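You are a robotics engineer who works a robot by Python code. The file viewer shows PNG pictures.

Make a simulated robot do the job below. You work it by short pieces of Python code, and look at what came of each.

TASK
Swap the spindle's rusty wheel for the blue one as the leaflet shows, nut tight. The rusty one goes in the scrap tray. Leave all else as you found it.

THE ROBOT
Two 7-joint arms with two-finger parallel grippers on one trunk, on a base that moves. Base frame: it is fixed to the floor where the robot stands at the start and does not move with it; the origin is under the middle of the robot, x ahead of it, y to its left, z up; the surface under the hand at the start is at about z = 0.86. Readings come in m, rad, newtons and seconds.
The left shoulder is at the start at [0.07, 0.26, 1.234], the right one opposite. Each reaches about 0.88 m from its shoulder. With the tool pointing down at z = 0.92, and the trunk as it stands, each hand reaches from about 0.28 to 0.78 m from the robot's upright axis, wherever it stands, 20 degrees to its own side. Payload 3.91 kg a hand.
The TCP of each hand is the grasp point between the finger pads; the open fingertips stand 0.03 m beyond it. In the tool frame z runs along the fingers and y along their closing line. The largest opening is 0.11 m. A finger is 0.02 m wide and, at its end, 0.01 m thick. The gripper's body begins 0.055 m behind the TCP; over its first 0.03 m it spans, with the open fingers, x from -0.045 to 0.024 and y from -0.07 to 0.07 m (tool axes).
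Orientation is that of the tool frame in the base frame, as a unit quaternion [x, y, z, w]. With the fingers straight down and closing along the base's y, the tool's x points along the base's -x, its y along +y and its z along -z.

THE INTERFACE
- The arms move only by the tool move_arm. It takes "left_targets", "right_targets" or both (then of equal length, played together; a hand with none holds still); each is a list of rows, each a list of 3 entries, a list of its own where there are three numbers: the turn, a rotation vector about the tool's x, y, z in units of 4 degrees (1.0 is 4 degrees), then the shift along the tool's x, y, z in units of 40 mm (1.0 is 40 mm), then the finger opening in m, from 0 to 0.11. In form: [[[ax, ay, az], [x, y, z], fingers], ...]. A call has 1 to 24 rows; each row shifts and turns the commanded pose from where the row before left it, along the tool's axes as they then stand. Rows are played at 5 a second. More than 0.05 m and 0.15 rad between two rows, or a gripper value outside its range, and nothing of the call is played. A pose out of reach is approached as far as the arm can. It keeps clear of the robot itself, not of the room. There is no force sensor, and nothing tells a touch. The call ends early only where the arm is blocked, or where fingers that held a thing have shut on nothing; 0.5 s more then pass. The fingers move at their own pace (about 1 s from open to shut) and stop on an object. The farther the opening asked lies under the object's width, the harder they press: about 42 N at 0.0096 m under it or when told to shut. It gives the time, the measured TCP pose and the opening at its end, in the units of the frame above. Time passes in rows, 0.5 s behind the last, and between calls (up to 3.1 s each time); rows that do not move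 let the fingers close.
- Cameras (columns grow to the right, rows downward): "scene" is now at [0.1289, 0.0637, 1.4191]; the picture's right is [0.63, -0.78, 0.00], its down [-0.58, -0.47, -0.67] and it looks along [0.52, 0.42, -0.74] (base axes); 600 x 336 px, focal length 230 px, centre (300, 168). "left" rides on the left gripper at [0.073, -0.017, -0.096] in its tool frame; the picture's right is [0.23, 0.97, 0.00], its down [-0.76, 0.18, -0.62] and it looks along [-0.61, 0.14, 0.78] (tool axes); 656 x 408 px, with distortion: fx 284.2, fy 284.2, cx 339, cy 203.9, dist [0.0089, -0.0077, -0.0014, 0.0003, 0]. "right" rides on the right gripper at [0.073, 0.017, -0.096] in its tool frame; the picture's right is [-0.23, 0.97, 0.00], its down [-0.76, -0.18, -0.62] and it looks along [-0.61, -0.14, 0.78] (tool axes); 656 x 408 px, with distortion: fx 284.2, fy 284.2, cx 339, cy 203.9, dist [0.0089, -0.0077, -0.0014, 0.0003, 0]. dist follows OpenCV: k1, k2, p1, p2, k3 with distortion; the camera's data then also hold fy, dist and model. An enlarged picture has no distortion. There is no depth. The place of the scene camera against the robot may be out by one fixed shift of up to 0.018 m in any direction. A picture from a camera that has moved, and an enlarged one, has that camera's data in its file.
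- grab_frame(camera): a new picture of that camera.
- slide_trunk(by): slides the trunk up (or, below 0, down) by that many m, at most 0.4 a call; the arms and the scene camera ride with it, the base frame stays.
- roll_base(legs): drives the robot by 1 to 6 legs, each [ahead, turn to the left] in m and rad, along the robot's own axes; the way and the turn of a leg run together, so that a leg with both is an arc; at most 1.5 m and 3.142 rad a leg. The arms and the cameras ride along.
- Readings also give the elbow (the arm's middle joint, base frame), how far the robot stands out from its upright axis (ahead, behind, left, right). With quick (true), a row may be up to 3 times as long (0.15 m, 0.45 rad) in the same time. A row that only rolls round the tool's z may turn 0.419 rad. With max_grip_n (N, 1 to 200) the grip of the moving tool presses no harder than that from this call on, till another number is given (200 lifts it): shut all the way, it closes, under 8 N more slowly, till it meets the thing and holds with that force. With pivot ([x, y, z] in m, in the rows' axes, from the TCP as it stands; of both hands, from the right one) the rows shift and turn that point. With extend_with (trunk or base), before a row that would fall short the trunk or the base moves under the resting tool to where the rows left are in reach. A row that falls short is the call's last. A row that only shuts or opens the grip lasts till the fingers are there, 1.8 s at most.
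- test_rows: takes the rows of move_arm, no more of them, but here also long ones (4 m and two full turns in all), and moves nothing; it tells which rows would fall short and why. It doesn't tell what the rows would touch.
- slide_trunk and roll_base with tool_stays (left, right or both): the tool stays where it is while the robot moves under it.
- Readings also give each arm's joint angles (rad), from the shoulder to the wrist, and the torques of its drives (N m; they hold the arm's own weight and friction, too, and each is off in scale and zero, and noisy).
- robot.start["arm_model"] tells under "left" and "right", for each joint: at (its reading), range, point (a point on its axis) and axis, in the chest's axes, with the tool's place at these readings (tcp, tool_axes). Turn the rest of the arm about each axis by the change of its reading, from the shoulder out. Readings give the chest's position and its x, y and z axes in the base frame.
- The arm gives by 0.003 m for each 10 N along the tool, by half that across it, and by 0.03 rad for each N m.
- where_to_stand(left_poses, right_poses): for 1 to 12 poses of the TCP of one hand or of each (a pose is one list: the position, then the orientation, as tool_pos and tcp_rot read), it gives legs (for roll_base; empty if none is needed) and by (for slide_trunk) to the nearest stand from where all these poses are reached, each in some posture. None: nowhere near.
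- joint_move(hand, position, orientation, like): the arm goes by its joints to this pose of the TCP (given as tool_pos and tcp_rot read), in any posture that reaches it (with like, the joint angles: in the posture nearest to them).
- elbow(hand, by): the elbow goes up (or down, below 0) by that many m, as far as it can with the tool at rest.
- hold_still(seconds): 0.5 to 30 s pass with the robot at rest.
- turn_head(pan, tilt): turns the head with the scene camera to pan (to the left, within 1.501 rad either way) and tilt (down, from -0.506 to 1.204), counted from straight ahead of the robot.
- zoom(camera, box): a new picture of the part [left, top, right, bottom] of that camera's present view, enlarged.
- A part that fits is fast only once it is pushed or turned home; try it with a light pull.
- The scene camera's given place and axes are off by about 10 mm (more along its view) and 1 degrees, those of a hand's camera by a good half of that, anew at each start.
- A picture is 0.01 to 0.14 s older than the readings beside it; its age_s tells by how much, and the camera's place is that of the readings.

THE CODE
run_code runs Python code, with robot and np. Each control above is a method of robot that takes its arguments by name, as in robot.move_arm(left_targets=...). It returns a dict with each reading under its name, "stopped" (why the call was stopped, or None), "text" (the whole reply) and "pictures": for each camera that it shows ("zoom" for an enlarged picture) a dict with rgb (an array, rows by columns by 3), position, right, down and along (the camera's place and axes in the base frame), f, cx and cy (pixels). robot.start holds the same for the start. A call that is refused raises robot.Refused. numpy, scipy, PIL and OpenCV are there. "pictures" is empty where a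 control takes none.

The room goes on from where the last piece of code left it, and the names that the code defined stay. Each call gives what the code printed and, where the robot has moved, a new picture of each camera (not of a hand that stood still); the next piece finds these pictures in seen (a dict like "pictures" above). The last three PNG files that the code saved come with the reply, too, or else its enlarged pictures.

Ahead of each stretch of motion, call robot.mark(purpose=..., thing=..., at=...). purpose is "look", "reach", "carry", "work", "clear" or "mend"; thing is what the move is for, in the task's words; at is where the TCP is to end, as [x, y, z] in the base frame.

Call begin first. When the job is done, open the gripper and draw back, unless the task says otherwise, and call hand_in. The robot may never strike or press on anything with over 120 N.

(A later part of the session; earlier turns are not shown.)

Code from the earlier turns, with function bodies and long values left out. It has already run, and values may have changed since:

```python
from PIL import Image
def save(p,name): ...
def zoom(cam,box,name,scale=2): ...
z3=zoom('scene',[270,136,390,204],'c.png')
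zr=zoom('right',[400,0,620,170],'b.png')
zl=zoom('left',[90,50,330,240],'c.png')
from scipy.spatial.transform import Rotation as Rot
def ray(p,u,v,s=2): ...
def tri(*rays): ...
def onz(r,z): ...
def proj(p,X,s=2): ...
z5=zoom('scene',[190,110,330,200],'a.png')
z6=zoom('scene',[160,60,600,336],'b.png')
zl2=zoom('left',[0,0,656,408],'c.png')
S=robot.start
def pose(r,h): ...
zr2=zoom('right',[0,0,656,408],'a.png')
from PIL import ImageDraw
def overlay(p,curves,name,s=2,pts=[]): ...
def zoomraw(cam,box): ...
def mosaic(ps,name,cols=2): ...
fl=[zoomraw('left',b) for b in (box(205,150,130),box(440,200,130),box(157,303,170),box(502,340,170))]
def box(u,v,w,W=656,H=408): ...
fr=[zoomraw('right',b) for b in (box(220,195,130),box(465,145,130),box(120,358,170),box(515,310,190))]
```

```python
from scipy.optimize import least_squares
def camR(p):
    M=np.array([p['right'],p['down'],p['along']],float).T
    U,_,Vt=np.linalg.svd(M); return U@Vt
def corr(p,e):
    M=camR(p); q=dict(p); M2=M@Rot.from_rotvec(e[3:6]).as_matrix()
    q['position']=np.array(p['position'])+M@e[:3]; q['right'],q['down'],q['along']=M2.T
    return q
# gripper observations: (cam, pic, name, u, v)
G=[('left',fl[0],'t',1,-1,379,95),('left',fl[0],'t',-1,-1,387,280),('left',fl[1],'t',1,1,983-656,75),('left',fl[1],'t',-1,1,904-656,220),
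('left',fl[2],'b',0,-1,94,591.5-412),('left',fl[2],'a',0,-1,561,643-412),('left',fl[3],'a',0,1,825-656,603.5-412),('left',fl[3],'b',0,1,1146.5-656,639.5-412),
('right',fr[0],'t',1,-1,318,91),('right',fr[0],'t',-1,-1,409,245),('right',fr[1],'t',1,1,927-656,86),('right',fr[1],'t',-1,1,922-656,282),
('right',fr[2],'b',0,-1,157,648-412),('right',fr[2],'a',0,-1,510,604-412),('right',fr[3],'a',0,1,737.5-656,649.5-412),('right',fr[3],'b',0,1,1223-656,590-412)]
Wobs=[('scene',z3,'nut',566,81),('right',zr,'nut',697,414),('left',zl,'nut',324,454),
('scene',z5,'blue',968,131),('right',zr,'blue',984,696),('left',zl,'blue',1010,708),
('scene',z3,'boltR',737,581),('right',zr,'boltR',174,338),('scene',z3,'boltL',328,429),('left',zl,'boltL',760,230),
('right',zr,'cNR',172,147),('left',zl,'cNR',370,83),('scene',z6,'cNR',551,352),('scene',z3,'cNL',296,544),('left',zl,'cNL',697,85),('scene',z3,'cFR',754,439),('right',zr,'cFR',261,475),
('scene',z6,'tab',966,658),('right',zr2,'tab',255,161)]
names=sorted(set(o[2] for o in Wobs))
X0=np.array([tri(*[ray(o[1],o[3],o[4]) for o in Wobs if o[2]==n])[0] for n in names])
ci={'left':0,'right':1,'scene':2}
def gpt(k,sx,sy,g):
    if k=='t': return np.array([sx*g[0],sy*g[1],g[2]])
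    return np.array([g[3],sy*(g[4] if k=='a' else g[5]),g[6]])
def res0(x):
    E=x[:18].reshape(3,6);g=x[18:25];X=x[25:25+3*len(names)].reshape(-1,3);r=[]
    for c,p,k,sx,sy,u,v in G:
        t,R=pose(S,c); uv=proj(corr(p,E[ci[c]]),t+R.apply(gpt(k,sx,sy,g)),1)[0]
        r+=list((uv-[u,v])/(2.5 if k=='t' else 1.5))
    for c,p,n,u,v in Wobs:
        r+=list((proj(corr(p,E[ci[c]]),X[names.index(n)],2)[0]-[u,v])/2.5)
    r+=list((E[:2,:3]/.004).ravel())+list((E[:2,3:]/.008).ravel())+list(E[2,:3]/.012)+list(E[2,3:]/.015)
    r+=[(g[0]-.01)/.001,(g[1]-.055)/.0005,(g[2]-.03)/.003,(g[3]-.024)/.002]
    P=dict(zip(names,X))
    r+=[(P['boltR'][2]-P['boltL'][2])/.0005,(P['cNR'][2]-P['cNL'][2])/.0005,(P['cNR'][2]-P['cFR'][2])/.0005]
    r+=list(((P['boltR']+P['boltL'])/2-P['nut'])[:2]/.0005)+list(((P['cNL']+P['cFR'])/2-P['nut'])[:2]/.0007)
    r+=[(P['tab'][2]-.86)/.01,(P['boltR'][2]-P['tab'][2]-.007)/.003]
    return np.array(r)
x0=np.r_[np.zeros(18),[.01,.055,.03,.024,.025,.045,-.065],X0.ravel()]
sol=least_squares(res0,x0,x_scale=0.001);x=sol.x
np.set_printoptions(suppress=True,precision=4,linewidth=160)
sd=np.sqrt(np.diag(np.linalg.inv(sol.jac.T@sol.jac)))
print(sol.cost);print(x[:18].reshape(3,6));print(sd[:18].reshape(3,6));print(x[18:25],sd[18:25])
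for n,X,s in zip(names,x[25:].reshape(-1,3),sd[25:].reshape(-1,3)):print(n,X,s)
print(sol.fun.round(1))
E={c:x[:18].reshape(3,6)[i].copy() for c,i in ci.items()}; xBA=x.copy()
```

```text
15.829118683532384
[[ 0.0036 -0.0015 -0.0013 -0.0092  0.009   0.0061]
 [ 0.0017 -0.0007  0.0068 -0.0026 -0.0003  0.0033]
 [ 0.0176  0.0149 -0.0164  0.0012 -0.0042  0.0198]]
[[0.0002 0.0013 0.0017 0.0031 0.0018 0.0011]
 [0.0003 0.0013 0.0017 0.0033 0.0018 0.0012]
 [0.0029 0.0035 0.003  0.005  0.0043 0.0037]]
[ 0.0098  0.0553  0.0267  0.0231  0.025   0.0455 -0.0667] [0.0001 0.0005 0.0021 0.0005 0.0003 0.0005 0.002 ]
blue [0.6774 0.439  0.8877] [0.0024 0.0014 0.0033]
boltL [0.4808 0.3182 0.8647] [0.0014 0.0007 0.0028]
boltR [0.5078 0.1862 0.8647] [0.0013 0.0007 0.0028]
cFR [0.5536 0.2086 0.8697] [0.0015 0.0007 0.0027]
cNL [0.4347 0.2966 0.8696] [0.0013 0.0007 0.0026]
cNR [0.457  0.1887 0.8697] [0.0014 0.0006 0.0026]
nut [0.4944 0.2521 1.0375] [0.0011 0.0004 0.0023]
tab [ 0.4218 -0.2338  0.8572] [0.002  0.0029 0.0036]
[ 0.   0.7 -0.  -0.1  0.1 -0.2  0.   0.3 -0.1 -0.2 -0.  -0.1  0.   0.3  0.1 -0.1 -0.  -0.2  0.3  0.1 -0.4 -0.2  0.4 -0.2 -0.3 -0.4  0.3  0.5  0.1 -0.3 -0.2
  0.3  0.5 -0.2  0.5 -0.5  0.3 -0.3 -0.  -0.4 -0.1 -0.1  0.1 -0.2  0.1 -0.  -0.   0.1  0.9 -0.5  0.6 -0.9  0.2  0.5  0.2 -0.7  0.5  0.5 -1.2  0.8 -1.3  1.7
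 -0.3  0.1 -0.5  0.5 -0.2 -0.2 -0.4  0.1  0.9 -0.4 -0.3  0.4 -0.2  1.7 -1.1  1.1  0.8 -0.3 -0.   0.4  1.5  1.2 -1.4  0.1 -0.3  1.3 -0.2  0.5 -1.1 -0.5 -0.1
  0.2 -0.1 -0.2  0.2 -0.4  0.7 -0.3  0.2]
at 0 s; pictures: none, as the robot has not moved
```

```python
def circ(c,r,n=72,R=None):
    a=np.linspace(0,2*np.pi,n+1); P=np.c_[r*np.cos(a),r*np.sin(a),0*a]
    if R is not None: P=R.apply(P)
    return np.array(c)+P
AX=np.array([.4944,.2521])
cz3=corr(z3,E['scene'])
def fitrz(p,pts,r0,z0,ax=AX,fixr=None):
    def f(x):
        r=x[0] if fixr is None else fixr
        out=[]
        for u,v in pts:
            o,d=ray(p,u,v); out.append(np.linalg.norm((o+d*(x[1]-o[2])/d[2])[:2]-ax)-r)
        return out+[1e-4*(x[0]-r0)]
    s=least_squares(f,[r0,z0]);return s.x,s.fun
print('nut top',fitrz(cz3,[(489,81),(643,85),(566,32),(565,135)],.02,1.04))
print('nut bot',fitrz(cz3,[(562,185)],.02,1.02,fixr=.019))
print('wash top',fitrz(cz3,[(462,140),(660,145),(560,205)],.025,1.02))
print('wash bot',fitrz(cz3,[(559,232)],.025,1.02,fixr=.025))
print('white top',fitrz(cz3,[(384,200),(731,205),(555,326)],.045,1.0))
for n,v,u in (('white bot',373,550),('yel top',400,548),('yel bot',446,545),('rust top',473,543),('rust bot',516,540)):
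    print(n,fitrz(cz3,[(u,v)],.045,1.0,fixr=.045))
cz5=corr(z5,E['scene']);cz6=corr(z6,E['scene'])
BL=np.array([.6774,.439])
print('blue top',fitrz(cz5,[(878,152),(1059,152),(968,96),(968,211)],.045,.88,BL))
print('blue hub',fitrz(cz5,[(928,131),(1008,131),(968,107),(968,157)],.02,.88,BL))
print('blue hole',fitrz(cz5,[(948,131),(988,131),(968,119),(968,144)],.01,.88,BL))
print('blue bot',fitrz(cz5,[(968,236)],.045,.86,BL,fixr=.045))
print('tray',[onz(ray(cz5,u,v),.893) for u,v in ((408,232),(720,340),(530,590),(190,447))])
print('tray L',[onz(ray(corr(zl2,E['left']),u,v),.893) for u,v in ((812,268),(608,266),(594,50),(850,56))])
print('table',[onz(ray(cz6,u,v),.858) for u,v in ((178,295),(966,658),(940,305),(402,86))])
print('leaflet bottom',[onz(ray(cz6,u,v),.858) for u,v in ((575,266),(925,337))])
print('leaflet foot',[onz(ray(corr(zl2,E['left']),u,v),.858) for u,v in ((476,457),(425,358),(398,465))])
print('leaflet R',[onz(ray(corr(zr2,E['right']),u,v),.858) for u,v in ((905,233),(533,446))])
cs=[circ([*AX,z],r) for z,r in ((1.0375,.019),(1.0175,.019),(1.0175,.025),(1.0075,.025),(.995,.045),(.977,.045),(.965,.045),(.947,.045),(.935,.045),(.917,.045))]
overlay(cz3,cs,'a.png');overlay(corr(zr,E['right']),cs,'b.png')
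```

```text
nut top (array([0.0192, 1.0368]), array([ 0.0003, -0.0003,  0.    , -0.    , -0.    ]))
nut bot (array([0.02  , 1.0196]), array([0., 0.]))
wash top (array([0.0253, 1.0187]), array([ 0.0005, -0.0004, -0.0001,  0.    ]))
wash bot (array([0.025 , 1.0088]), array([0., 0.]))
white top (array([0.0455, 0.9962]), array([-0.0001,  0.0001,  0.    ,  0.    ]))
white bot (array([0.045 , 0.9775]), array([0., 0.]))
yel top (array([0.045 , 0.9668]), array([0., 0.]))
yel bot (array([0.045 , 0.9478]), array([0., 0.]))
rust top (array([0.045 , 0.9362]), array([0., 0.]))
rust bot (array([0.045 , 0.9171]), array([0., 0.]))
blue top (array([0.0456, 0.8744]), array([-0.0005,  0.0003,  0.0001,  0.0001,  0.    ]))
blue hub (array([0.0199, 0.8868]), array([-0.0001,  0.    ,  0.    ,  0.    , -0.    ]))
blue hole (array([0.01 , 0.887]), array([-0.0001,  0.    ,  0.    ,  0.    , -0.    ]))
blue bot (array([0.045 , 0.8577]), array([-0.,  0.]))
tray [array([0.454 , 0.5982, 0.893 ]), array([0.489 , 0.4339, 0.893 ]), array([0.3434, 0.4006, 0.893 ]), array([0.3089, 0.5672, 0.893 ])]
tray L [array([0.4556, 0.5999, 0.893 ]), array([0.4918, 0.434 , 0.893 ]), array([0.3432, 0.4025, 0.893 ]), array([0.3082, 0.5685, 0.893 ])]
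table [array([0.2435, 0.6255, 0.858 ]), array([ 0.4213, -0.2338,  0.858 ]), array([ 0.8177, -0.1521,  0.858 ]), array([0.7968, 0.7407, 0.858 ])]
leaflet bottom [array([0.5992, 0.2422, 0.858 ]), array([ 0.753 , -0.1468,  0.858 ])]
leaflet foot [array([0.7765, 0.3197, 0.858 ]), array([0.647 , 0.2694, 0.858 ]), array([0.8096, 0.2312, 0.858 ])]
leaflet R [array([0.5941, 0.2497, 0.858 ]), array([ 0.745 , -0.1411,  0.858 ])]
at 0 s; pictures: a.png, b.png
```

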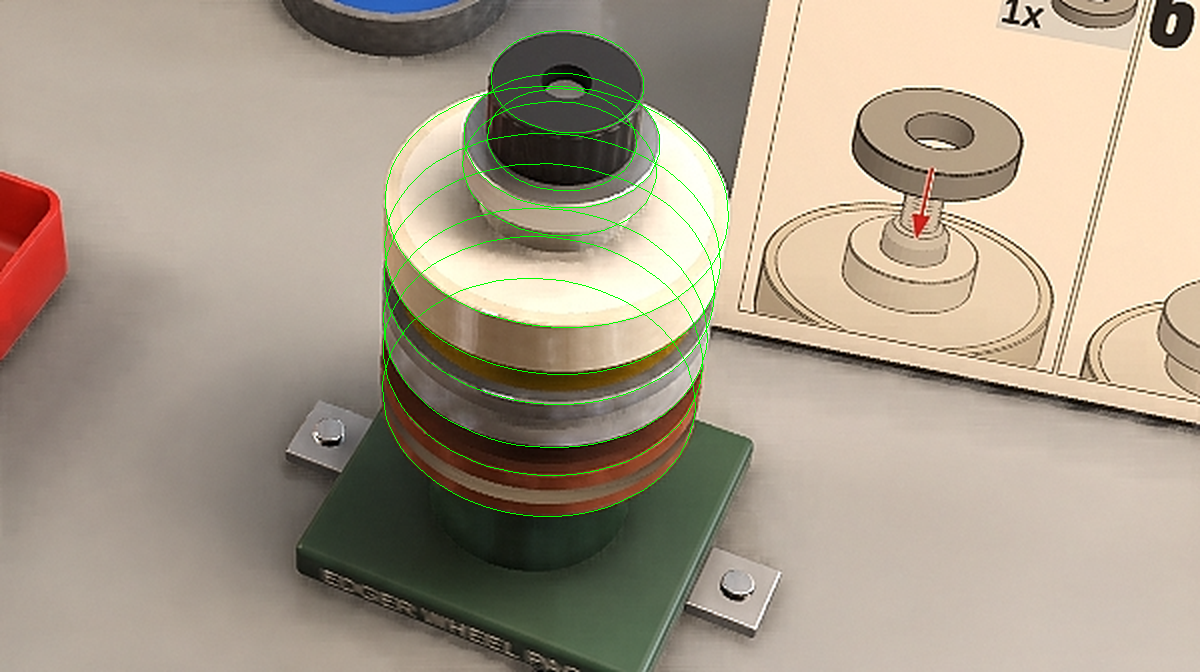

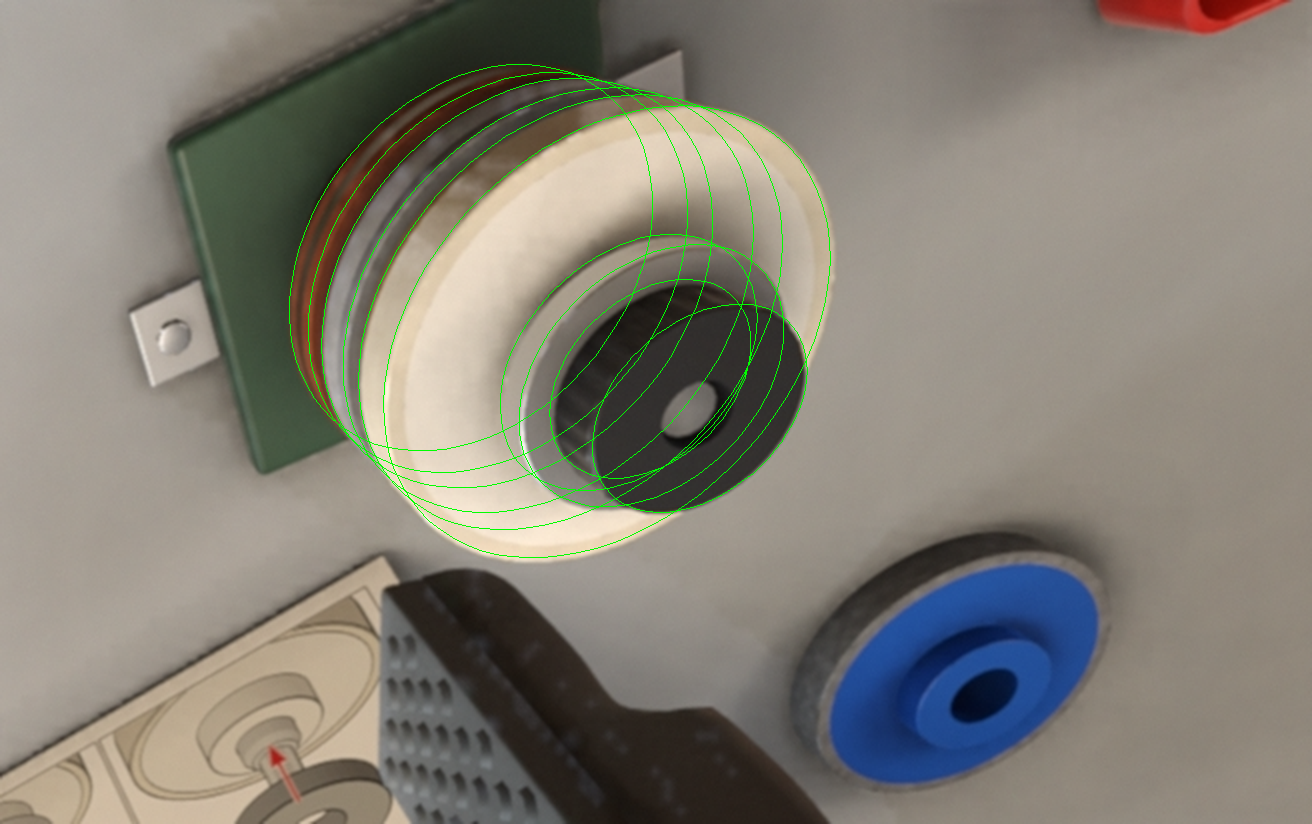

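```python
AM=S['arm_model']
def fk(h,q,st=None,allpts=False):
    st=st or S; m=AM[h]; T=np.eye(4); pts=[]
    for i in range(7):
        a=np.array(m['axis'][i]);a/=np.linalg.norm(a);p=np.array(m['point'][i])
        pts.append((T@np.r_[p,1])[:3])
        R=Rot.from_rotvec(a*(q[i]-m['at'][i])).as_matrix();M=np.eye(4);M[:3,:3]=R;M[:3,3]=p-R@p;T=T@M
    C=np.array(st['chest axes']).T;c=np.array(st['chest position'])
    t=c+C@(T@np.r_[m['tcp'],1])[:3];R=Rot.from_matrix(C@T[:3,:3]@np.array(m['tool_axes']).T)
    return (t,R,[c+C@p for p in pts]) if allpts else (t,R)
R0=Rot.from_quat([0,1,0,0])
def Ry(yaw): return Rot.from_rotvec([0,0,yaw])*R0
def ik(h,t,R,q0,st=None,w=.003):
    rg=np.array(AM[h]['range']);q0=np.clip(q0,rg[:,0]+1e-3,rg[:,1]-1e-3)
    def f(q):
        a,B=fk(h,q,st);return np.r_[a-t,.2*(B*R.inv()).as_rotvec(),w*(q-q0)[:6]]
    s=least_squares(f,q0,bounds=(rg[:,0],rg[:,1]));return s.x,np.linalg.norm(s.fun[:6])
for h in('left','right'):
    q=np.array(S[h+'_joint angles']);q[6]=0
    for yaw in (np.pi,):
        qq,e=ik(h,np.r_[AX,1.05],Ry(yaw),q);print(h,yaw,qq,e,fk(h,qq,allpts=True)[2][3])
def row(t0,Ra,t1,Rb,g):
    return [list(map(float,(Ra.inv()*Rb).as_rotvec()/np.radians(4))),list(map(float,Ra.inv().apply(np.array(t1)-t0)/.04)),float(g)]
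for h,sg in(('left',1),('right',1)):
    t,R=pose(S,h)
    rows=[row(t,R,np.r_[AX,1.10],R,.07)]+[[[0,0,sg*10],[0,0,0],.07]]*9
    r=robot.test_rows(**{h+'_targets':rows});print(h,r['text'])
# leaflet top corner
n=np.array([.933,.36,0]);e=np.array([.36,-.933,0]);b=np.array([.594,.25,.858])
o,d=ray(cz6,617,21);X=o+d*((b-o)@e)/(d@e);print(X,(X-b)@n)
b=np.array([.748,-.143,.858]);o,d=ray(cz6,1041,68);X=o+d*((b-o)@e)/(d@e);print(X,(X-b)@n)
```

```text
left 3.141592653589793 [-1.0545  2.5656  1.0457  1.9612 -1.1983  0.3105 -0.2411] 0.0002367304633321804 [0.3659 0.4437 1.3846]
right 3.141592653589793 [ 1.8408 -0.4014 -1.7222  1.1044 -1.1764  0.293   0.0221] 0.0675716269487511 [ 0.395  -0.0841  1.3195]
left left hand would fall short: row 10 (row 10: joint 2, 7 at its end (1 is at the shoulder); short by 0.001 m and 0.401 rad; another posture of the arm reaches the last pose; with extend_with the robot looks for a place from which the rows are in reach)
right right hand would fall short: row 1, 2, 3, 4, 5, 6, 7, 8, 9, 10 (row 1: the arm would meet the robot's body; short by 0.197 m and 0.0 rad; no clear posture reaches the last pose from here; it does with the tool turned by [0.524, 0.0, 0.0] rad about the base axes; with extend_with the robot looks for a place from which the rows are in reach)
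[0.7277 0.3016 1.1265] 0.14329683896906478
[ 0.8885 -0.0888  1.1244] 0.15060540713154733
at 0 s; pictures: scene
```

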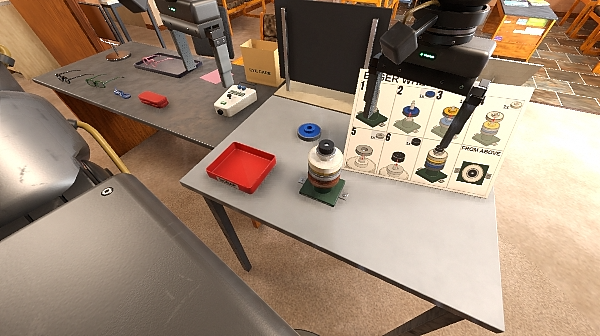

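```python
def test(h,wps,st=None,g=.11):
    t,R=pose(st or S,h);rows=[]
    for p,yaw in wps:
        rows.append(row(t,R,p,Ry(yaw),g));t=np.array(p);R=Ry(yaw)
    return robot.test_rows(**{h+'_targets':rows})['text']
for p in ([*AX,1.1],[*AX,1.05],[*AX,.946],[.5,.08,.89],[.5,.08,1.09],[.5,-.04,.89],[.41,.1,.89],[.56,.43,.89],[.57,.56,.89],[.677,.439,.89],[.677,.439,1.05],[.68,.57,.89],[.4,.5,.895],[.38,.33,.89],[.4,.2,.89]):
    print(p,test('left',[([p[0],p[1],1.1],0),(p,0)]))
q=np.array(S['left_joint angles'])
for p in ([.42,.36,1.17],[*AX,1.1],[*AX,1.05],[*AX,.946],[.5,.1,.89],[.5,0,.89]):
    q,e=ik('left',np.array(p),Ry(0),q);print(p,q,e)
print(robot.where_to_stand(right_poses=[[*AX,1.05,0,1,0,0],[*AX,1.1,0,1,0,0]],left_poses=[[*AX,.95,0,1,0,0],[.677,.439,.89,0,1,0,0]])['text'])
```

```text
[np.float64(0.4944), np.float64(0.2521), 1.1] every row is in reach
[np.float64(0.4944), np.float64(0.2521), 1.05] every row is in reach
[np.float64(0.4944), np.float64(0.2521), 0.946] left hand would fall short: row 2 (row 2: joint 1, 2 at its end (1 is at the shoulder); short by 0.059 m and 0.0 rad; another posture of the arm reaches the last pose; with extend_with the robot looks for a place from which the rows are in reach)
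[0.5, 0.08, 0.89] left hand would fall short: row 1, 2 (row 1: joint 5, 7 at its end (1 is at the shoulder); short by 0.185 m and 0.0 rad; the last pose is in reach with the trunk moved by 0.05 m; with extend_with the robot looks for a place from which the rows are in reach)
[0.5, 0.08, 1.09] left hand would fall short: row 1, 2 (row 1: joint 5, 7 at its end (1 is at the shoulder); short by 0.185 m and 0.0 rad; the last pose is in reach with the trunk moved by -0.35 m; with extend_with the robot looks for a place from which the rows are in reach)
[0.5, -0.04, 0.89] left hand would fall short: row 1, 2 (row 1: joint 5, 7 at its end (1 is at the shoulder); short by 0.327 m and 0.0 rad; the last pose is in reach with the trunk moved by 0.1 m; with extend_with the robot looks for a place from which the rows are in reach)
[0.41, 0.1, 0.89] left hand would fall short: row 1, 2 (row 1: joint 7 at its end (1 is at the shoulder); short by 0.216 m and 0.0 rad; the last pose is in reach with the trunk moved by 0.05 m; with extend_with the robot looks for a place from which the rows are in reach)
[0.56, 0.43, 0.89] left hand would fall short: row 2 (row 2: joint 1, 2 at its end (1 is at the shoulder); short by 0.018 m and 0.0 rad; another posture of the arm reaches the last pose; with extend_with the robot looks for a place from which the rows are in reach)
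[0.57, 0.56, 0.89] left hand would fall short: row 2 (row 2: joint 1, 2 at its end (1 is at the shoulder); short by 0.03 m and 0.0 rad; another posture of the arm reaches the last pose; with extend_with the robot looks for a place from which the rows are in reach)
[0.677, 0.439, 0.89] left hand would fall short: row 1, 2 (row 1: joint 2, 5 at its end (1 is at the shoulder); short by 0.072 m and 0.0 rad; another posture of the arm reaches the last pose; with extend_with the robot looks for a place from which the rows are in reach)
[0.677, 0.439, 1.05] left hand would fall short: row 1, 2 (row 1: joint 2, 5 at its end (1 is at the shoulder); short by 0.072 m and 0.0 rad; another posture of the arm reaches the last pose; with extend_with the robot looks for a place from which the rows are in reach)
[0.68, 0.57, 0.89] left hand would fall short: row 1, 2 (row 1: joint 2, 5 at its end (1 is at the shoulder); short by 0.093 m and 0.0 rad; the last pose is in reach with the trunk moved by -0.05 m; with extend_with the robot looks for a place from which the rows are in reach)
[0.4, 0.5, 0.895] every row is in reach
[0.38, 0.33, 0.89] every row is in reach
[0.4, 0.2, 0.89] left hand would fall short: row 1, 2 (row 1: joint 2, 7 at its end (1 is at the shoulder); short by 0.119 m and 0.0 rad; another posture of the arm reaches the last pose; with extend_with the robot looks for a place from which the rows are in reach)
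[0.42, 0.36, 1.17] [-0.3665  2.5096  0.4369  2.1381 -0.9338  0.6266  2.7424] 1.891596968086196e-05
[np.float64(0.4944), np.float64(0.2521), 1.1] [-0.9668  2.5656  1.0897  1.9388 -1.2686  0.4181  2.8753] 0.0002486246587458674
[np.float64(0.4944), np.float64(0.2521), 1.05] [-1.0637  2.5631  1.0613  1.959  -1.2127  0.3077  2.8983] 8.114485802905582e-06
[np.float64(0.4944), np.float64(0.2521), 0.946] [-1.1519  2.5656  0.8048  1.9859 -0.8902  0.1096  2.8898] 0.01898088271050059
[0.5, 0.1, 0.89] [-1.1519  2.5656  0.7579  2.1091 -0.5419 -0.015   2.9714] 0.13132454852551123
[0.5, 0, 0.89] [-1.1519  2.5656  0.8247  2.152  -0.4602 -0.0274  3.002 ] 0.1966324999481627
legs: [[0.15, 0.0], [0.0, 0.262]]
by: 0.1
at 0 s; pictures: scene
```

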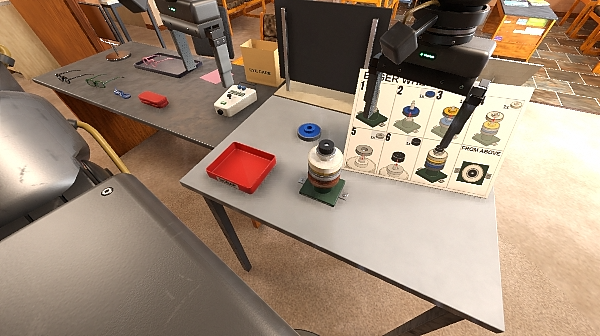

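```python
import time
def rod(a,th):
    K=np.array([[0,-a[2],a[1]],[a[2],0,-a[0]],[-a[1],a[0],0]]);return np.eye(3)+np.sin(th)*K+(1-np.cos(th))*K@K
AMn={h:{k:np.array(v,float) for k,v in AM[h].items()} for h in AM}
for h in AMn: AMn[h]['axis']/=np.linalg.norm(AMn[h]['axis'],axis=1)[:,None]
def fkj(h,q):
    m=AMn[h];R=np.eye(3);t=np.zeros(3);P=[];A=[]
    for i in range(7):
        p=m['point'][i];P.append(R@p+t);A.append(R@m['axis'][i]);Ri=rod(m['axis'][i],q[i]-m['at'][i]);t=t+R@(p-Ri@p);R=R@Ri
    tc=R@m['tcp']+t;P=np.array(P);A=np.array(A)
    return tc,R@m['tool_axes'].T,np.r_[np.cross(A,tc-P).T,A.T],P
def ik5(h,tc,q0,wc=.002):
    rg=AMn[h]['range'][:6];mid=rg.mean(1);hw=(rg[:,1]-rg[:,0])/2
    def f(q):
        t,R,J,P=fkj(h,np.r_[q,0]);return np.r_[t-tc,.2*(R[:,2]-[0,0,-1]),wc*((q-mid)/hw)**3]
    s=least_squares(f,np.clip(q0[:6],rg[:,0]+1e-3,rg[:,1]-1e-3),bounds=(rg[:,0],rg[:,1]),max_nfev=150);q=s.x
    return q,np.linalg.norm(s.fun[:6]),np.min(np.minimum(q-rg[:,0],rg[:,1]-q))
rng=np.random.default_rng(0);t0=time.time()
ch=np.array(S['chest position'])
for p in ([*AX,1.05],[*AX,.946],[.677,.439,.89]):
    sols=[]
    for k in range(16):
        rg=AMn['left']['range'];q,e,m=ik5('left',np.array(p)-ch,rng.uniform(rg[:,0],rg[:,1]))
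        if e<1e-3 and not any(np.abs(q-s).max()<.3 for s in sols):
            sols.append(q);t,R,J,P=fkj('left',np.r_[q,0]);print(np.array(p),q.round(2),round(m,2),'elbow',(P[3]+ch).round(2),'yaw0',round(np.arctan2(-R[1,0],-R[0,0]),2))
print(time.time()-t0)
```

```text
[0.4944 0.2521 1.05  ] [-1.06  2.57  1.05  1.96 -1.2   0.31] 0.0 elbow [0.37 0.44 1.38] yaw0 -2.9
[0.4944 0.2521 1.05  ] [ 2.12  0.56 -2.15  1.96 -1.15  0.32] 0.32 elbow [0.36 0.44 1.39] yaw0 -2.91
[0.4944 0.2521 0.946 ] [ 1.85  0.57 -2.11  1.92 -1.13  0.09] 0.34 elbow [0.39 0.44 1.31] yaw0 -2.88
[0.677 0.439 0.89 ] [1.57 0.24 2.51 0.52 0.97 0.77] 0.06 elbow [0.43 0.37 1.21] yaw0 2.58
[0.677 0.439 0.89 ] [ 1.08  0.33  0.25  0.51 -0.98 -1.66] 0.35 elbow [0.4  0.39 1.09] yaw0 -0.57
[0.677 0.439 0.89 ] [ 1.56  0.33 -2.49  0.5  -1.    0.77] 0.08 elbow [0.43 0.37 1.2 ] yaw0 -1.98
2.7902915477752686
at 0 s; pictures: none, as the robot has not moved
```

```python
pts=[[*AX,1.10],[*AX,1.05],[*AX,.946],[.677,.439,.89],[.66,.42,1.0],[.4,.5,.895],[.56,.42,.89],[.57,.55,.89],[.38,.33,.89],[.5,.09,.89],[.41,.12,.89]]
for fam,q0,hs in(('flip',np.array([-.6,2.3,.6,2,-1,.4]),(-.25,-.4,-.55)),('norm',np.array([2.1,.56,-2.1,1.9,-1.1,.3]),(0,-.25))):
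  for hd in hs:
    for dz in(0,-.08,-.16):
        out=[]
        for p in pts:
            tc=Rot.from_rotvec([0,0,-hd]).apply(np.array(p)-ch-[0,0,dz]);q,e,m=ik5('left',tc,q0);out.append(round(m,2) if e<1e-3 else -round(e,2))
        print(fam,hd,dz,np.array(out))
qa=np.array(S['left_joint angles']);qb,e,m=ik5('left',np.array([.46,.33,1.17])-ch,np.array([2.1,.56,-2.1,1.9,-1.1,.3]));print(qb,e,m)
for s in np.linspace(0,1,9):
    t,R,J,P=fkj('left',qa+(np.r_[qb,-2.8]-qa)*s);print((t+ch).round(3),R[:,2].round(2),(P[3]+ch).round(2))
```

```text
flip -0.25 0 [ 0.21  0.22  0.17 -0.02  0.2   0.45  0.15  0.16  0.09 -0.06 -0.05]
flip -0.25 -0.08 [ 0.15  0.19  0.22  0.09  0.16  0.37  0.39  0.43 -0.   -0.02 -0.01]
flip -0.25 -0.16 [ 0.05  0.12  0.2   0.16  0.06  0.34  0.34  0.38 -0.01 -0.01  0.  ]
flip -0.4 0 [ 0.19  0.17  0.22  0.06  0.4   0.42  0.46  0.62  0.02 -0.02 -0.02]
flip -0.4 -0.08 [ 0.23  0.21  0.17  0.3   0.31  0.34  0.54  0.58 -0.02  0.03 -0.01]
flip -0.4 -0.16 [ 0.11  0.19  0.19  0.33  0.19  0.29  0.42  0.44 -0.03  0.06 -0.02]
flip -0.55 0 [ 0.09  0.08  0.14  0.35  0.52  0.43  0.67  0.71  0.    0.   -0.01]
flip -0.55 -0.08 [ 0.18  0.12  0.08  0.57  0.39  0.28  0.54  0.55 -0.02  0.16 -0.03]
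flip -0.55 -0.16 [ 0.11  0.2   0.1   0.44  0.26  0.14  0.4   0.42 -0.03  0.12 -0.04]
norm 0 0 [0.3  0.32 0.34 0.08 0.24 0.21 0.31 0.28 0.26 0.38 0.38]
norm 0 -0.08 [0.27 0.29 0.32 0.09 0.06 0.09 0.26 0.22 0.15 0.39 0.34]
norm 0 -0.16 [ 0.24  0.26  0.3   0.   -0.01  0.01  0.22  0.16  0.11  0.39  0.31]
norm -0.25 0 [0.17 0.2  0.25 0.27 0.17 0.45 0.23 0.22 0.07 0.36 0.19]
norm -0.25 -0.08 [ 0.13  0.16  0.21  0.2   0.11  0.37  0.12  0.06 -0.01  0.35  0.09]
norm -0.25 -0.16 [ 0.1   0.12  0.17  0.13  0.   -0.11  0.04  0.   -0.02  0.34  0.05]
[ 2.4933  0.7003 -2.275   1.9938 -1.2654  0.59  ] 1.5504888871748113e-05 0.200714080185034
[0.358 0.456 1.234] [ 0.  0. -1.] [0.11 0.51 1.52]
[0.323 0.507 1.205] [ 0.12 -0.2  -0.97] [0.04 0.57 1.45]
[0.316 0.512 1.152] [ 0.18 -0.41 -0.89] [0.01 0.61 1.36]
[0.339 0.476 1.104] [ 0.17 -0.59 -0.79] [0.04 0.64 1.29]
[0.375 0.415 1.079] [ 0.08 -0.69 -0.72] [0.11 0.64 1.24]
[0.406 0.351 1.078] [-0.04 -0.68 -0.74] [0.19 0.62 1.24]
[0.428 0.308 1.092] [-0.12 -0.55 -0.83] [0.25 0.59 1.29]
[0.446 0.299 1.119] [-0.11 -0.31 -0.95] [0.28 0.54 1.37]
[0.46 0.33 1.17] [ 0. -0. -1.] [0.27 0.49 1.47]
at 0 s; pictures: none, as the robot has not moved
```

```python
YW=-2.63
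spots={'nut':[.545,.39],'washer':[.53,.49],'white':[.63,.58],'yellow':[.53,.6],'blue':[.677,.439],'tray':[.4,.5],'alt':[.57,.42]}
for hd,dz in((-.43,0),(-.43,-.07),(-.38,-.07)):
    def em(p): return Rot.from_rotvec([0,0,-hd]).apply(np.array(p)-[0,0,dz])
    print('==',hd,dz)
    pre=[(em([*AX,1.15]),(YW-hd)/2),(em([*AX,1.09]),YW-hd)]
    print('spindle',test('left',pre+[(em([*AX,.945]),YW-hd)]))
    for n,p in spots.items():
        print(n,test('left',pre+[(em([*p,1.0]),YW-hd),(em([*p,.885]),YW-hd),(em([*p,1.0]),YW-hd),(em([*AX,1.09]),YW-hd),(em([*AX,.945]),YW-hd)]))
    for z in(1.1,1.05,.946): 
        q,e,m=ik5('left',em([*AX,z])-ch,np.array([-.6,2.3,.6,2,-1,.4]));t,R,J,P=fkj('left',np.r_[q,0]);print(z,q.round(2),round(m,2),'yaw0',round(np.arctan2(-R[1,0],-R[0,0])+hd,2))
```

```text
== -0.43 0
spindle every row is in reach
nut every row is in reach
washer every row is in reach
white every row is in reach
yellow every row is in reach
blue every row is in reach
tray every row is in reach
alt every row is in reach
1.1 [-0.23  2.24  0.2   2.35 -1.04  0.39] 0.17 yaw0 -3.03
1.05 [-0.37  2.2   0.19  2.37 -0.98  0.23] 0.15 yaw0 -3.04
0.946 [-0.75  2.15  0.22  2.31 -0.84 -0.06] 0.2 yaw0 -3.0
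== -0.43 -0.07
spindle every row is in reach
nut every row is in reach
washer every row is in reach
white every row is in reach
yellow every row is in reach
blue every row is in reach
tray every row is in reach
alt every row is in reach
1.1 [-0.08  2.31  0.23  2.28 -1.11  0.61] 0.24 yaw0 -2.98
1.05 [-0.18  2.25  0.21  2.33 -1.06  0.45] 0.18 yaw0 -3.02
0.946 [-0.49  2.17  0.19  2.36 -0.95  0.13] 0.15 yaw0 -3.04
== -0.38 -0.07
spindle every row is in reach
nut every row is in reach
washer every row is in reach
white every row is in reach
yellow every row is in reach
blue every row is in reach
tray every row is in reach
alt every row is in reach
1.1 [-0.19  2.33  0.34  2.24 -1.11  0.61] 0.24 yaw0 -2.98
1.05 [-0.29  2.28  0.33  2.3  -1.06  0.46] 0.22 yaw0 -3.02
0.946 [-0.59  2.21  0.32  2.33 -0.95  0.14] 0.19 yaw0 -3.04
at 0 s; pictures: scene
```

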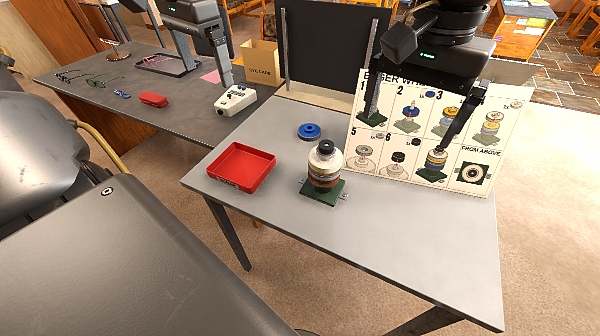

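```python
robot.mark(purpose='reach',thing='nut',at=[.4944,.2521,1.05])
r=robot.roll_base(legs=[[0,-0.40]]);print(r['text'])
if not r['stopped']:
    r=robot.slide_trunk(by=-0.06);print(r['stopped'])
    r=robot.turn_head(pan=1.0,tilt=0.80);print(r['text'])
ST=r
```

```text
time: 2.3
left_tool_pos: [0.5093, 0.2775, 1.2343]
left_tcp_rot: [0.201, 0.979, 0.0, 0.0]
left_finger_gap: 0.1101
left_joint angles: [-0.031, 2.403, 0.22, 2.079, -1.199, 0.778, 2.344]
left_joint torques: [7.65, 12.16, 4.99, -4.99, 0.07, -0.01, 0.08]
left_elbow: [0.3055, 0.4262, 1.5194]
right_tool_pos: [0.4469, -0.0935, 1.2207]
right_tcp_rot: [0.202, 0.979, -0.001, 0.0]
right_finger_gap: 0.1101
right_joint angles: [2.423, -0.251, -1.937, 1.391, -1.107, 0.913, -3.005]
right_joint torques: [14.26, 7.77, 4.59, -5.54, -0.32, 0.21, 0.03]
right_elbow: [0.2348, -0.2502, 1.4962]
trunk travel left (down, up): [-0.744, 0.196]
robot x, y, heading: [0.0009, 0.0011, -0.405]
stands out: [0.495, 0.284, 0.593, 0.329]
chest position: [-0.0003, 0.0006, 1.2342]
chest axes: [[0.9183, -0.3959, 0.0001], [0.3959, 0.9183, -0.0005], [0.0001, 0.0005, 1.0]]
head pan, tilt: [0.677, 0.836]
None
time: 4.8
left_tool_pos: [0.5098, 0.2772, 1.1734]
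left_tcp_rot: [0.201, 0.979, 0.0, 0.0]
left_finger_gap: 0.1101
left_joint angles: [-0.03, 2.403, 0.22, 2.08, -1.201, 0.778, 2.344]
left_joint torques: [8.3, 12.19, 5.21, -5.24, 0.1, 0.02, 0.07]
left_elbow: [0.3026, 0.4239, 1.4525]
right_tool_pos: [0.4467, -0.0948, 1.1604]
right_tcp_rot: [0.202, 0.979, -0.001, 0.0]
right_finger_gap: 0.1101
right_joint angles: [2.423, -0.253, -1.937, 1.389, -1.11, 0.913, -3.007]
right_joint torques: [14.04, 7.82, 4.76, -5.65, -0.18, 0.12, 0.02]
right_elbow: [0.2331, -0.2483, 1.4396]
trunk travel left (down, up): [-0.684, 0.256]
robot x, y, heading: [0.0009, 0.0011, -0.405]
stands out: [0.495, 0.284, 0.592, 0.329]
chest position: [0.0002, 0.0011, 1.1732]
chest axes: [[0.9183, -0.3959, -0.0002], [0.3959, 0.9183, -0.0002], [0.0002, 0.0001, 1.0]]
head pan, tilt: [1.0, 0.801]
at 5 s; pictures: scene, right, left
```

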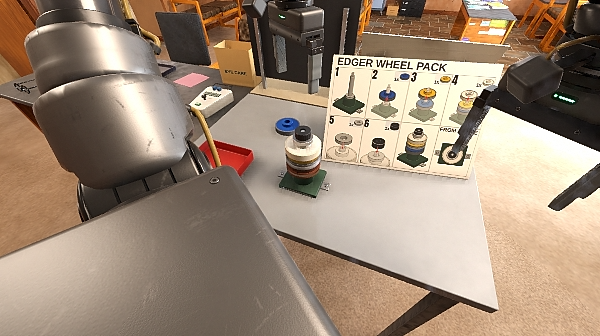

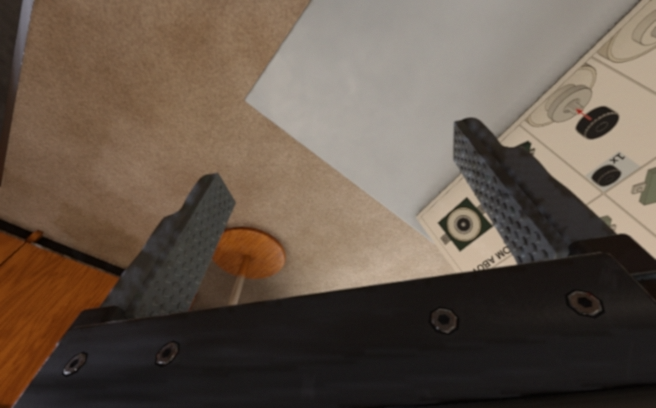

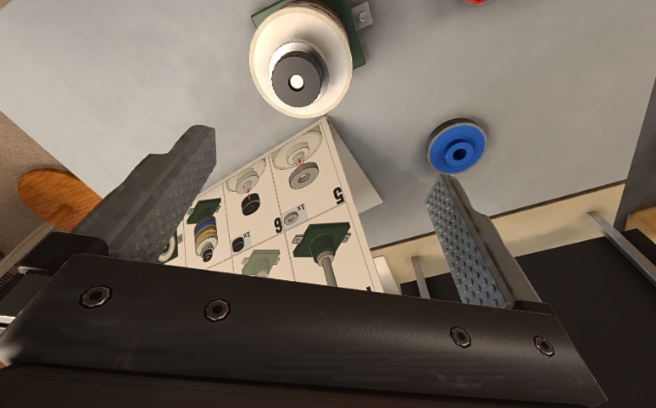

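```python
zz=zoom('scene',[315,50,505,180],'a.png')
l1=zoomraw('left',box(300,65,210)); s1=zoomraw('scene',box(300,158,150,600,336)); l1b=zoomraw('left',box(457,147,130))
def stack(ax,z0): return [circ([*ax,z0+z],r) for z,r in ((.178,.019),(.178,.0062),(.160,.019),(.160,.025),(.150,.025),(.138,.045),(.12,.045),(.06,.045))]
overlay(corr(l1,E['left']),stack(AX,.8585),'b.png');overlay(corr(s1,E['scene']),stack(AX,.8585)+[circ([*BL,.8765],.045),circ([*BL,.8885],.02)],'c.png')
g=robot.grab_frame(camera='left');print(g.keys(),g['text'])
t,R=pose(ST,'left');print(R.inv().apply(l1['position']-t),R.inv().apply([l1['right'],l1['down'],l1['along']]))
```

```text
dict_keys(['stopped', 'text', 'taken', 'pictures']) taken
[ 0.073  -0.0171 -0.0962] [[ 0.2256  0.9742 -0.0003]
 [-0.7615  0.1762 -0.6237]
 [-0.6076  0.1409  0.7816]]
at 5 s; pictures: a.png, b.png, c.png
```

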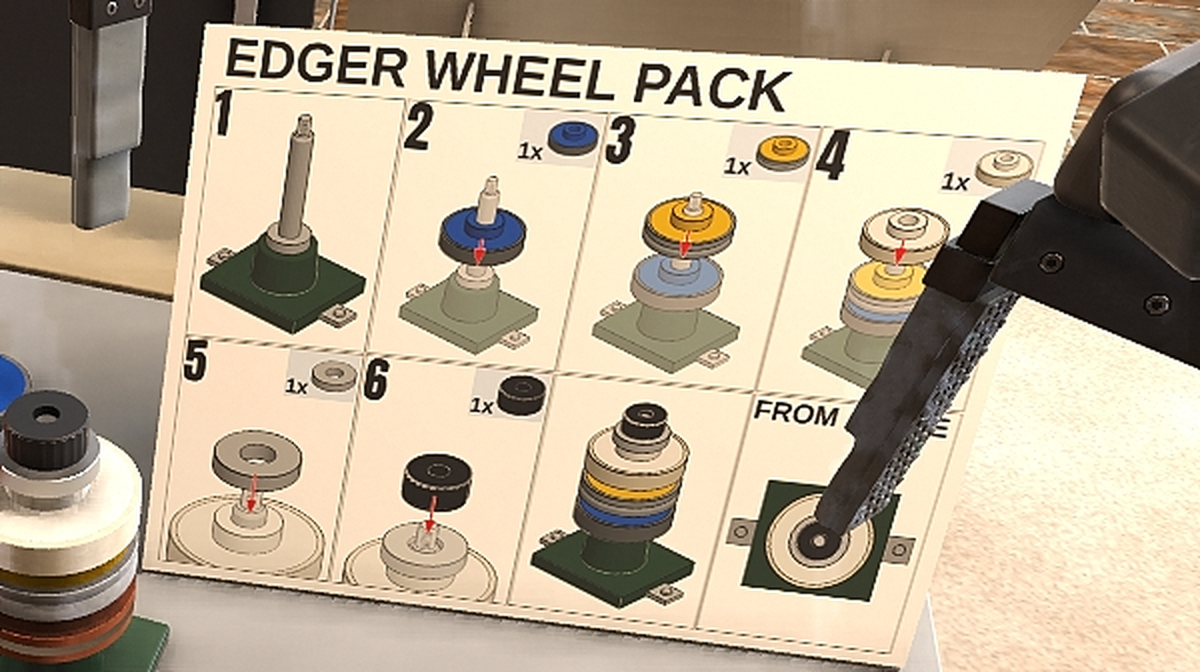

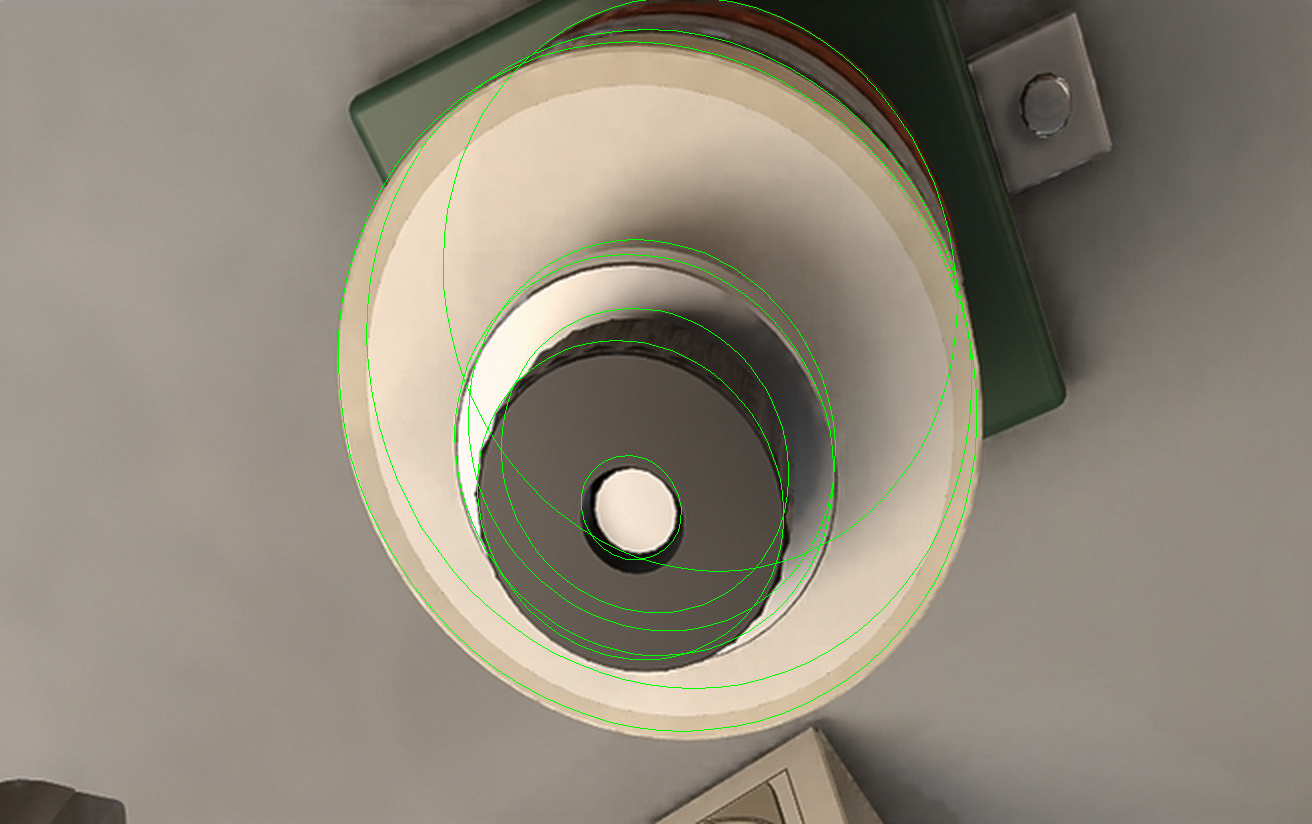

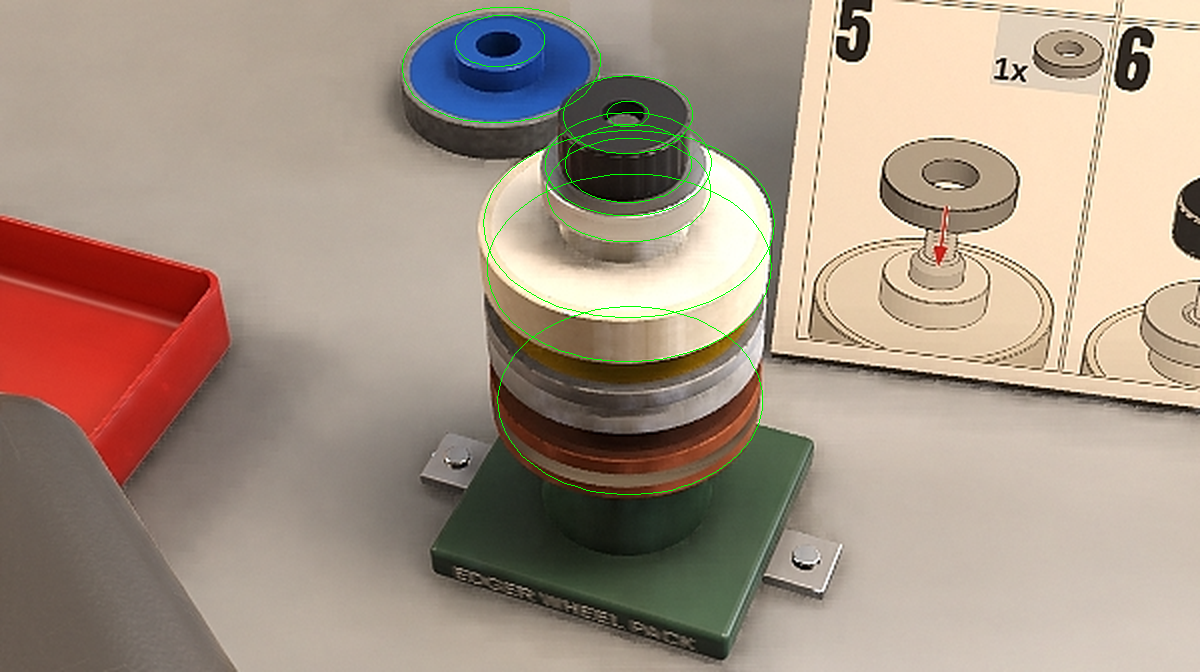

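```python
CT,CR=pose(ST,'left'); CT=np.array([.5096,.2773,1.1738]); CY=-0.405; CG=.11; LOG=[]
def play(seq,**kw):
    """seq: list of (pos,yaw,grip) absolute, one per row"""
    global CT,CR,CY,CG,ST
    for i in range(0,len(seq),24):
        part=seq[i:i+24];rows=[];t,R=CT,CR
        for p,y,g in part:
            Rn=TILT*Ry(y);rw=row(t,R,p,Rn,g)
            rw[0]=[0.0 if abs(a)<1e-7 else a for a in rw[0]];rw[1]=[0.0 if abs(a)<1e-7 else a for a in rw[1]]
            rows.append(rw);t=np.array(p,float);R=Rn
        r=robot.move_arm(left_targets=rows,**kw);ST=r
        CT,CR,CY,CG=t,R,part[-1][1],part[-1][2]
        mt,mR=pose(r,'left');LOG.append((CT.copy(),CY,mt,mR,np.array(r['left_joint angles']),np.array(r['left_joint torques']),r['left_finger_gap']))
        print('t',r['time'],'cmd',CT,round(CY,3),'err mm',((mt-CT)*1e3).round(1),'rot',(mR*CR.inv()).as_rotvec().round(3),'gap',r['left_finger_gap'],'stop',r['stopped'])
        print('   q',r['left_joint angles'],'tau',r['left_joint torques'],'chest z',r['chest position'][2])
        if r['stopped']: print(r['text']); raise RuntimeError('stopped')
    return r
TILT=Rot.identity()
def seg(a,b,n,ease=False):
    out=[]
    for i in range(1,n+1):
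        s=i/n
        if ease: s=s*s*(3-2*s)
        out.append((np.array(a[0])+(np.array(b[0])-a[0])*s,a[1]+(b[1]-a[1])*s,b[2]))
    return out
def cur(): return (CT.copy(),CY,CG)
def rollto(a,yaw,step=.41): return seg(a,(a[0],yaw,a[2]),int(np.ceil(abs(yaw-a[1])/step-1e-9)))
def look(cam,X,w):
    W,H=(600,336) if cam=='scene' else (656,408)
    p=robot.grab_frame(camera=cam)['pictures'][cam];u,v=proj(corr(p,E[cam]),X,1)[0]
    z=zoomraw(cam,box(u,v,w,W,H));z['cam']=cam;z['cmd']=(CT.copy(),CY);z['meas']=pose(ST,'left');return z
AX=np.array([.4952,.2522])
s=seg(cur(),(np.r_[AX,1.105],CY-.145*6,.07),6);s+=rollto(s[-1],-2.70)
play(s)
l2=look('left',[*AX,1.02],280);s2=look('scene',[*AX,1.04],150)
s=rollto(cur(),-5.42);s+=seg(s[-1],(np.r_[AX,1.08],-5.85,.07),3)
play(s)
l3=look('left',[*AX,1.02],320);s3=look('scene',[*AX,1.04],150)
overlay(corr(l2,E['left']),stack(AX,.8585),'a.png');overlay(corr(l3,E['left']),stack(AX,.8585),'b.png');overlay(corr(s3,E['scene']),stack(AX,.8585)[:2],'c.png')
```

```text
t 7.3 cmd [0.4952 0.2522 1.105 ] -2.7 err mm [ 0.5 -0.2  0.5] rot [-0.     0.002 -0.01 ] gap 0.07 stop None
   q [-0.127, 2.354, 0.223, 2.264, -1.035, 0.597, 0.272] tau [8.76, 11.96, 5.37, -4.08, 0.1, -0.01, 0.07] chest z 1.1732
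t 9.8 cmd [0.4952 0.2522 1.08  ] -5.85 err mm [ 1.6 -1.6 -0.7] rot [-0.     0.002 -0.006] gap 0.07 stop None
   q [-0.187, 2.307, 0.244, 2.293, -1.042, 0.518, -2.848] tau [9.02, 11.86, 5.09, -4.04, 0.11, -0.06, 0.11] chest z 1.1729
at 10 s; pictures: scene, left, a.png, b.png, c.png
```

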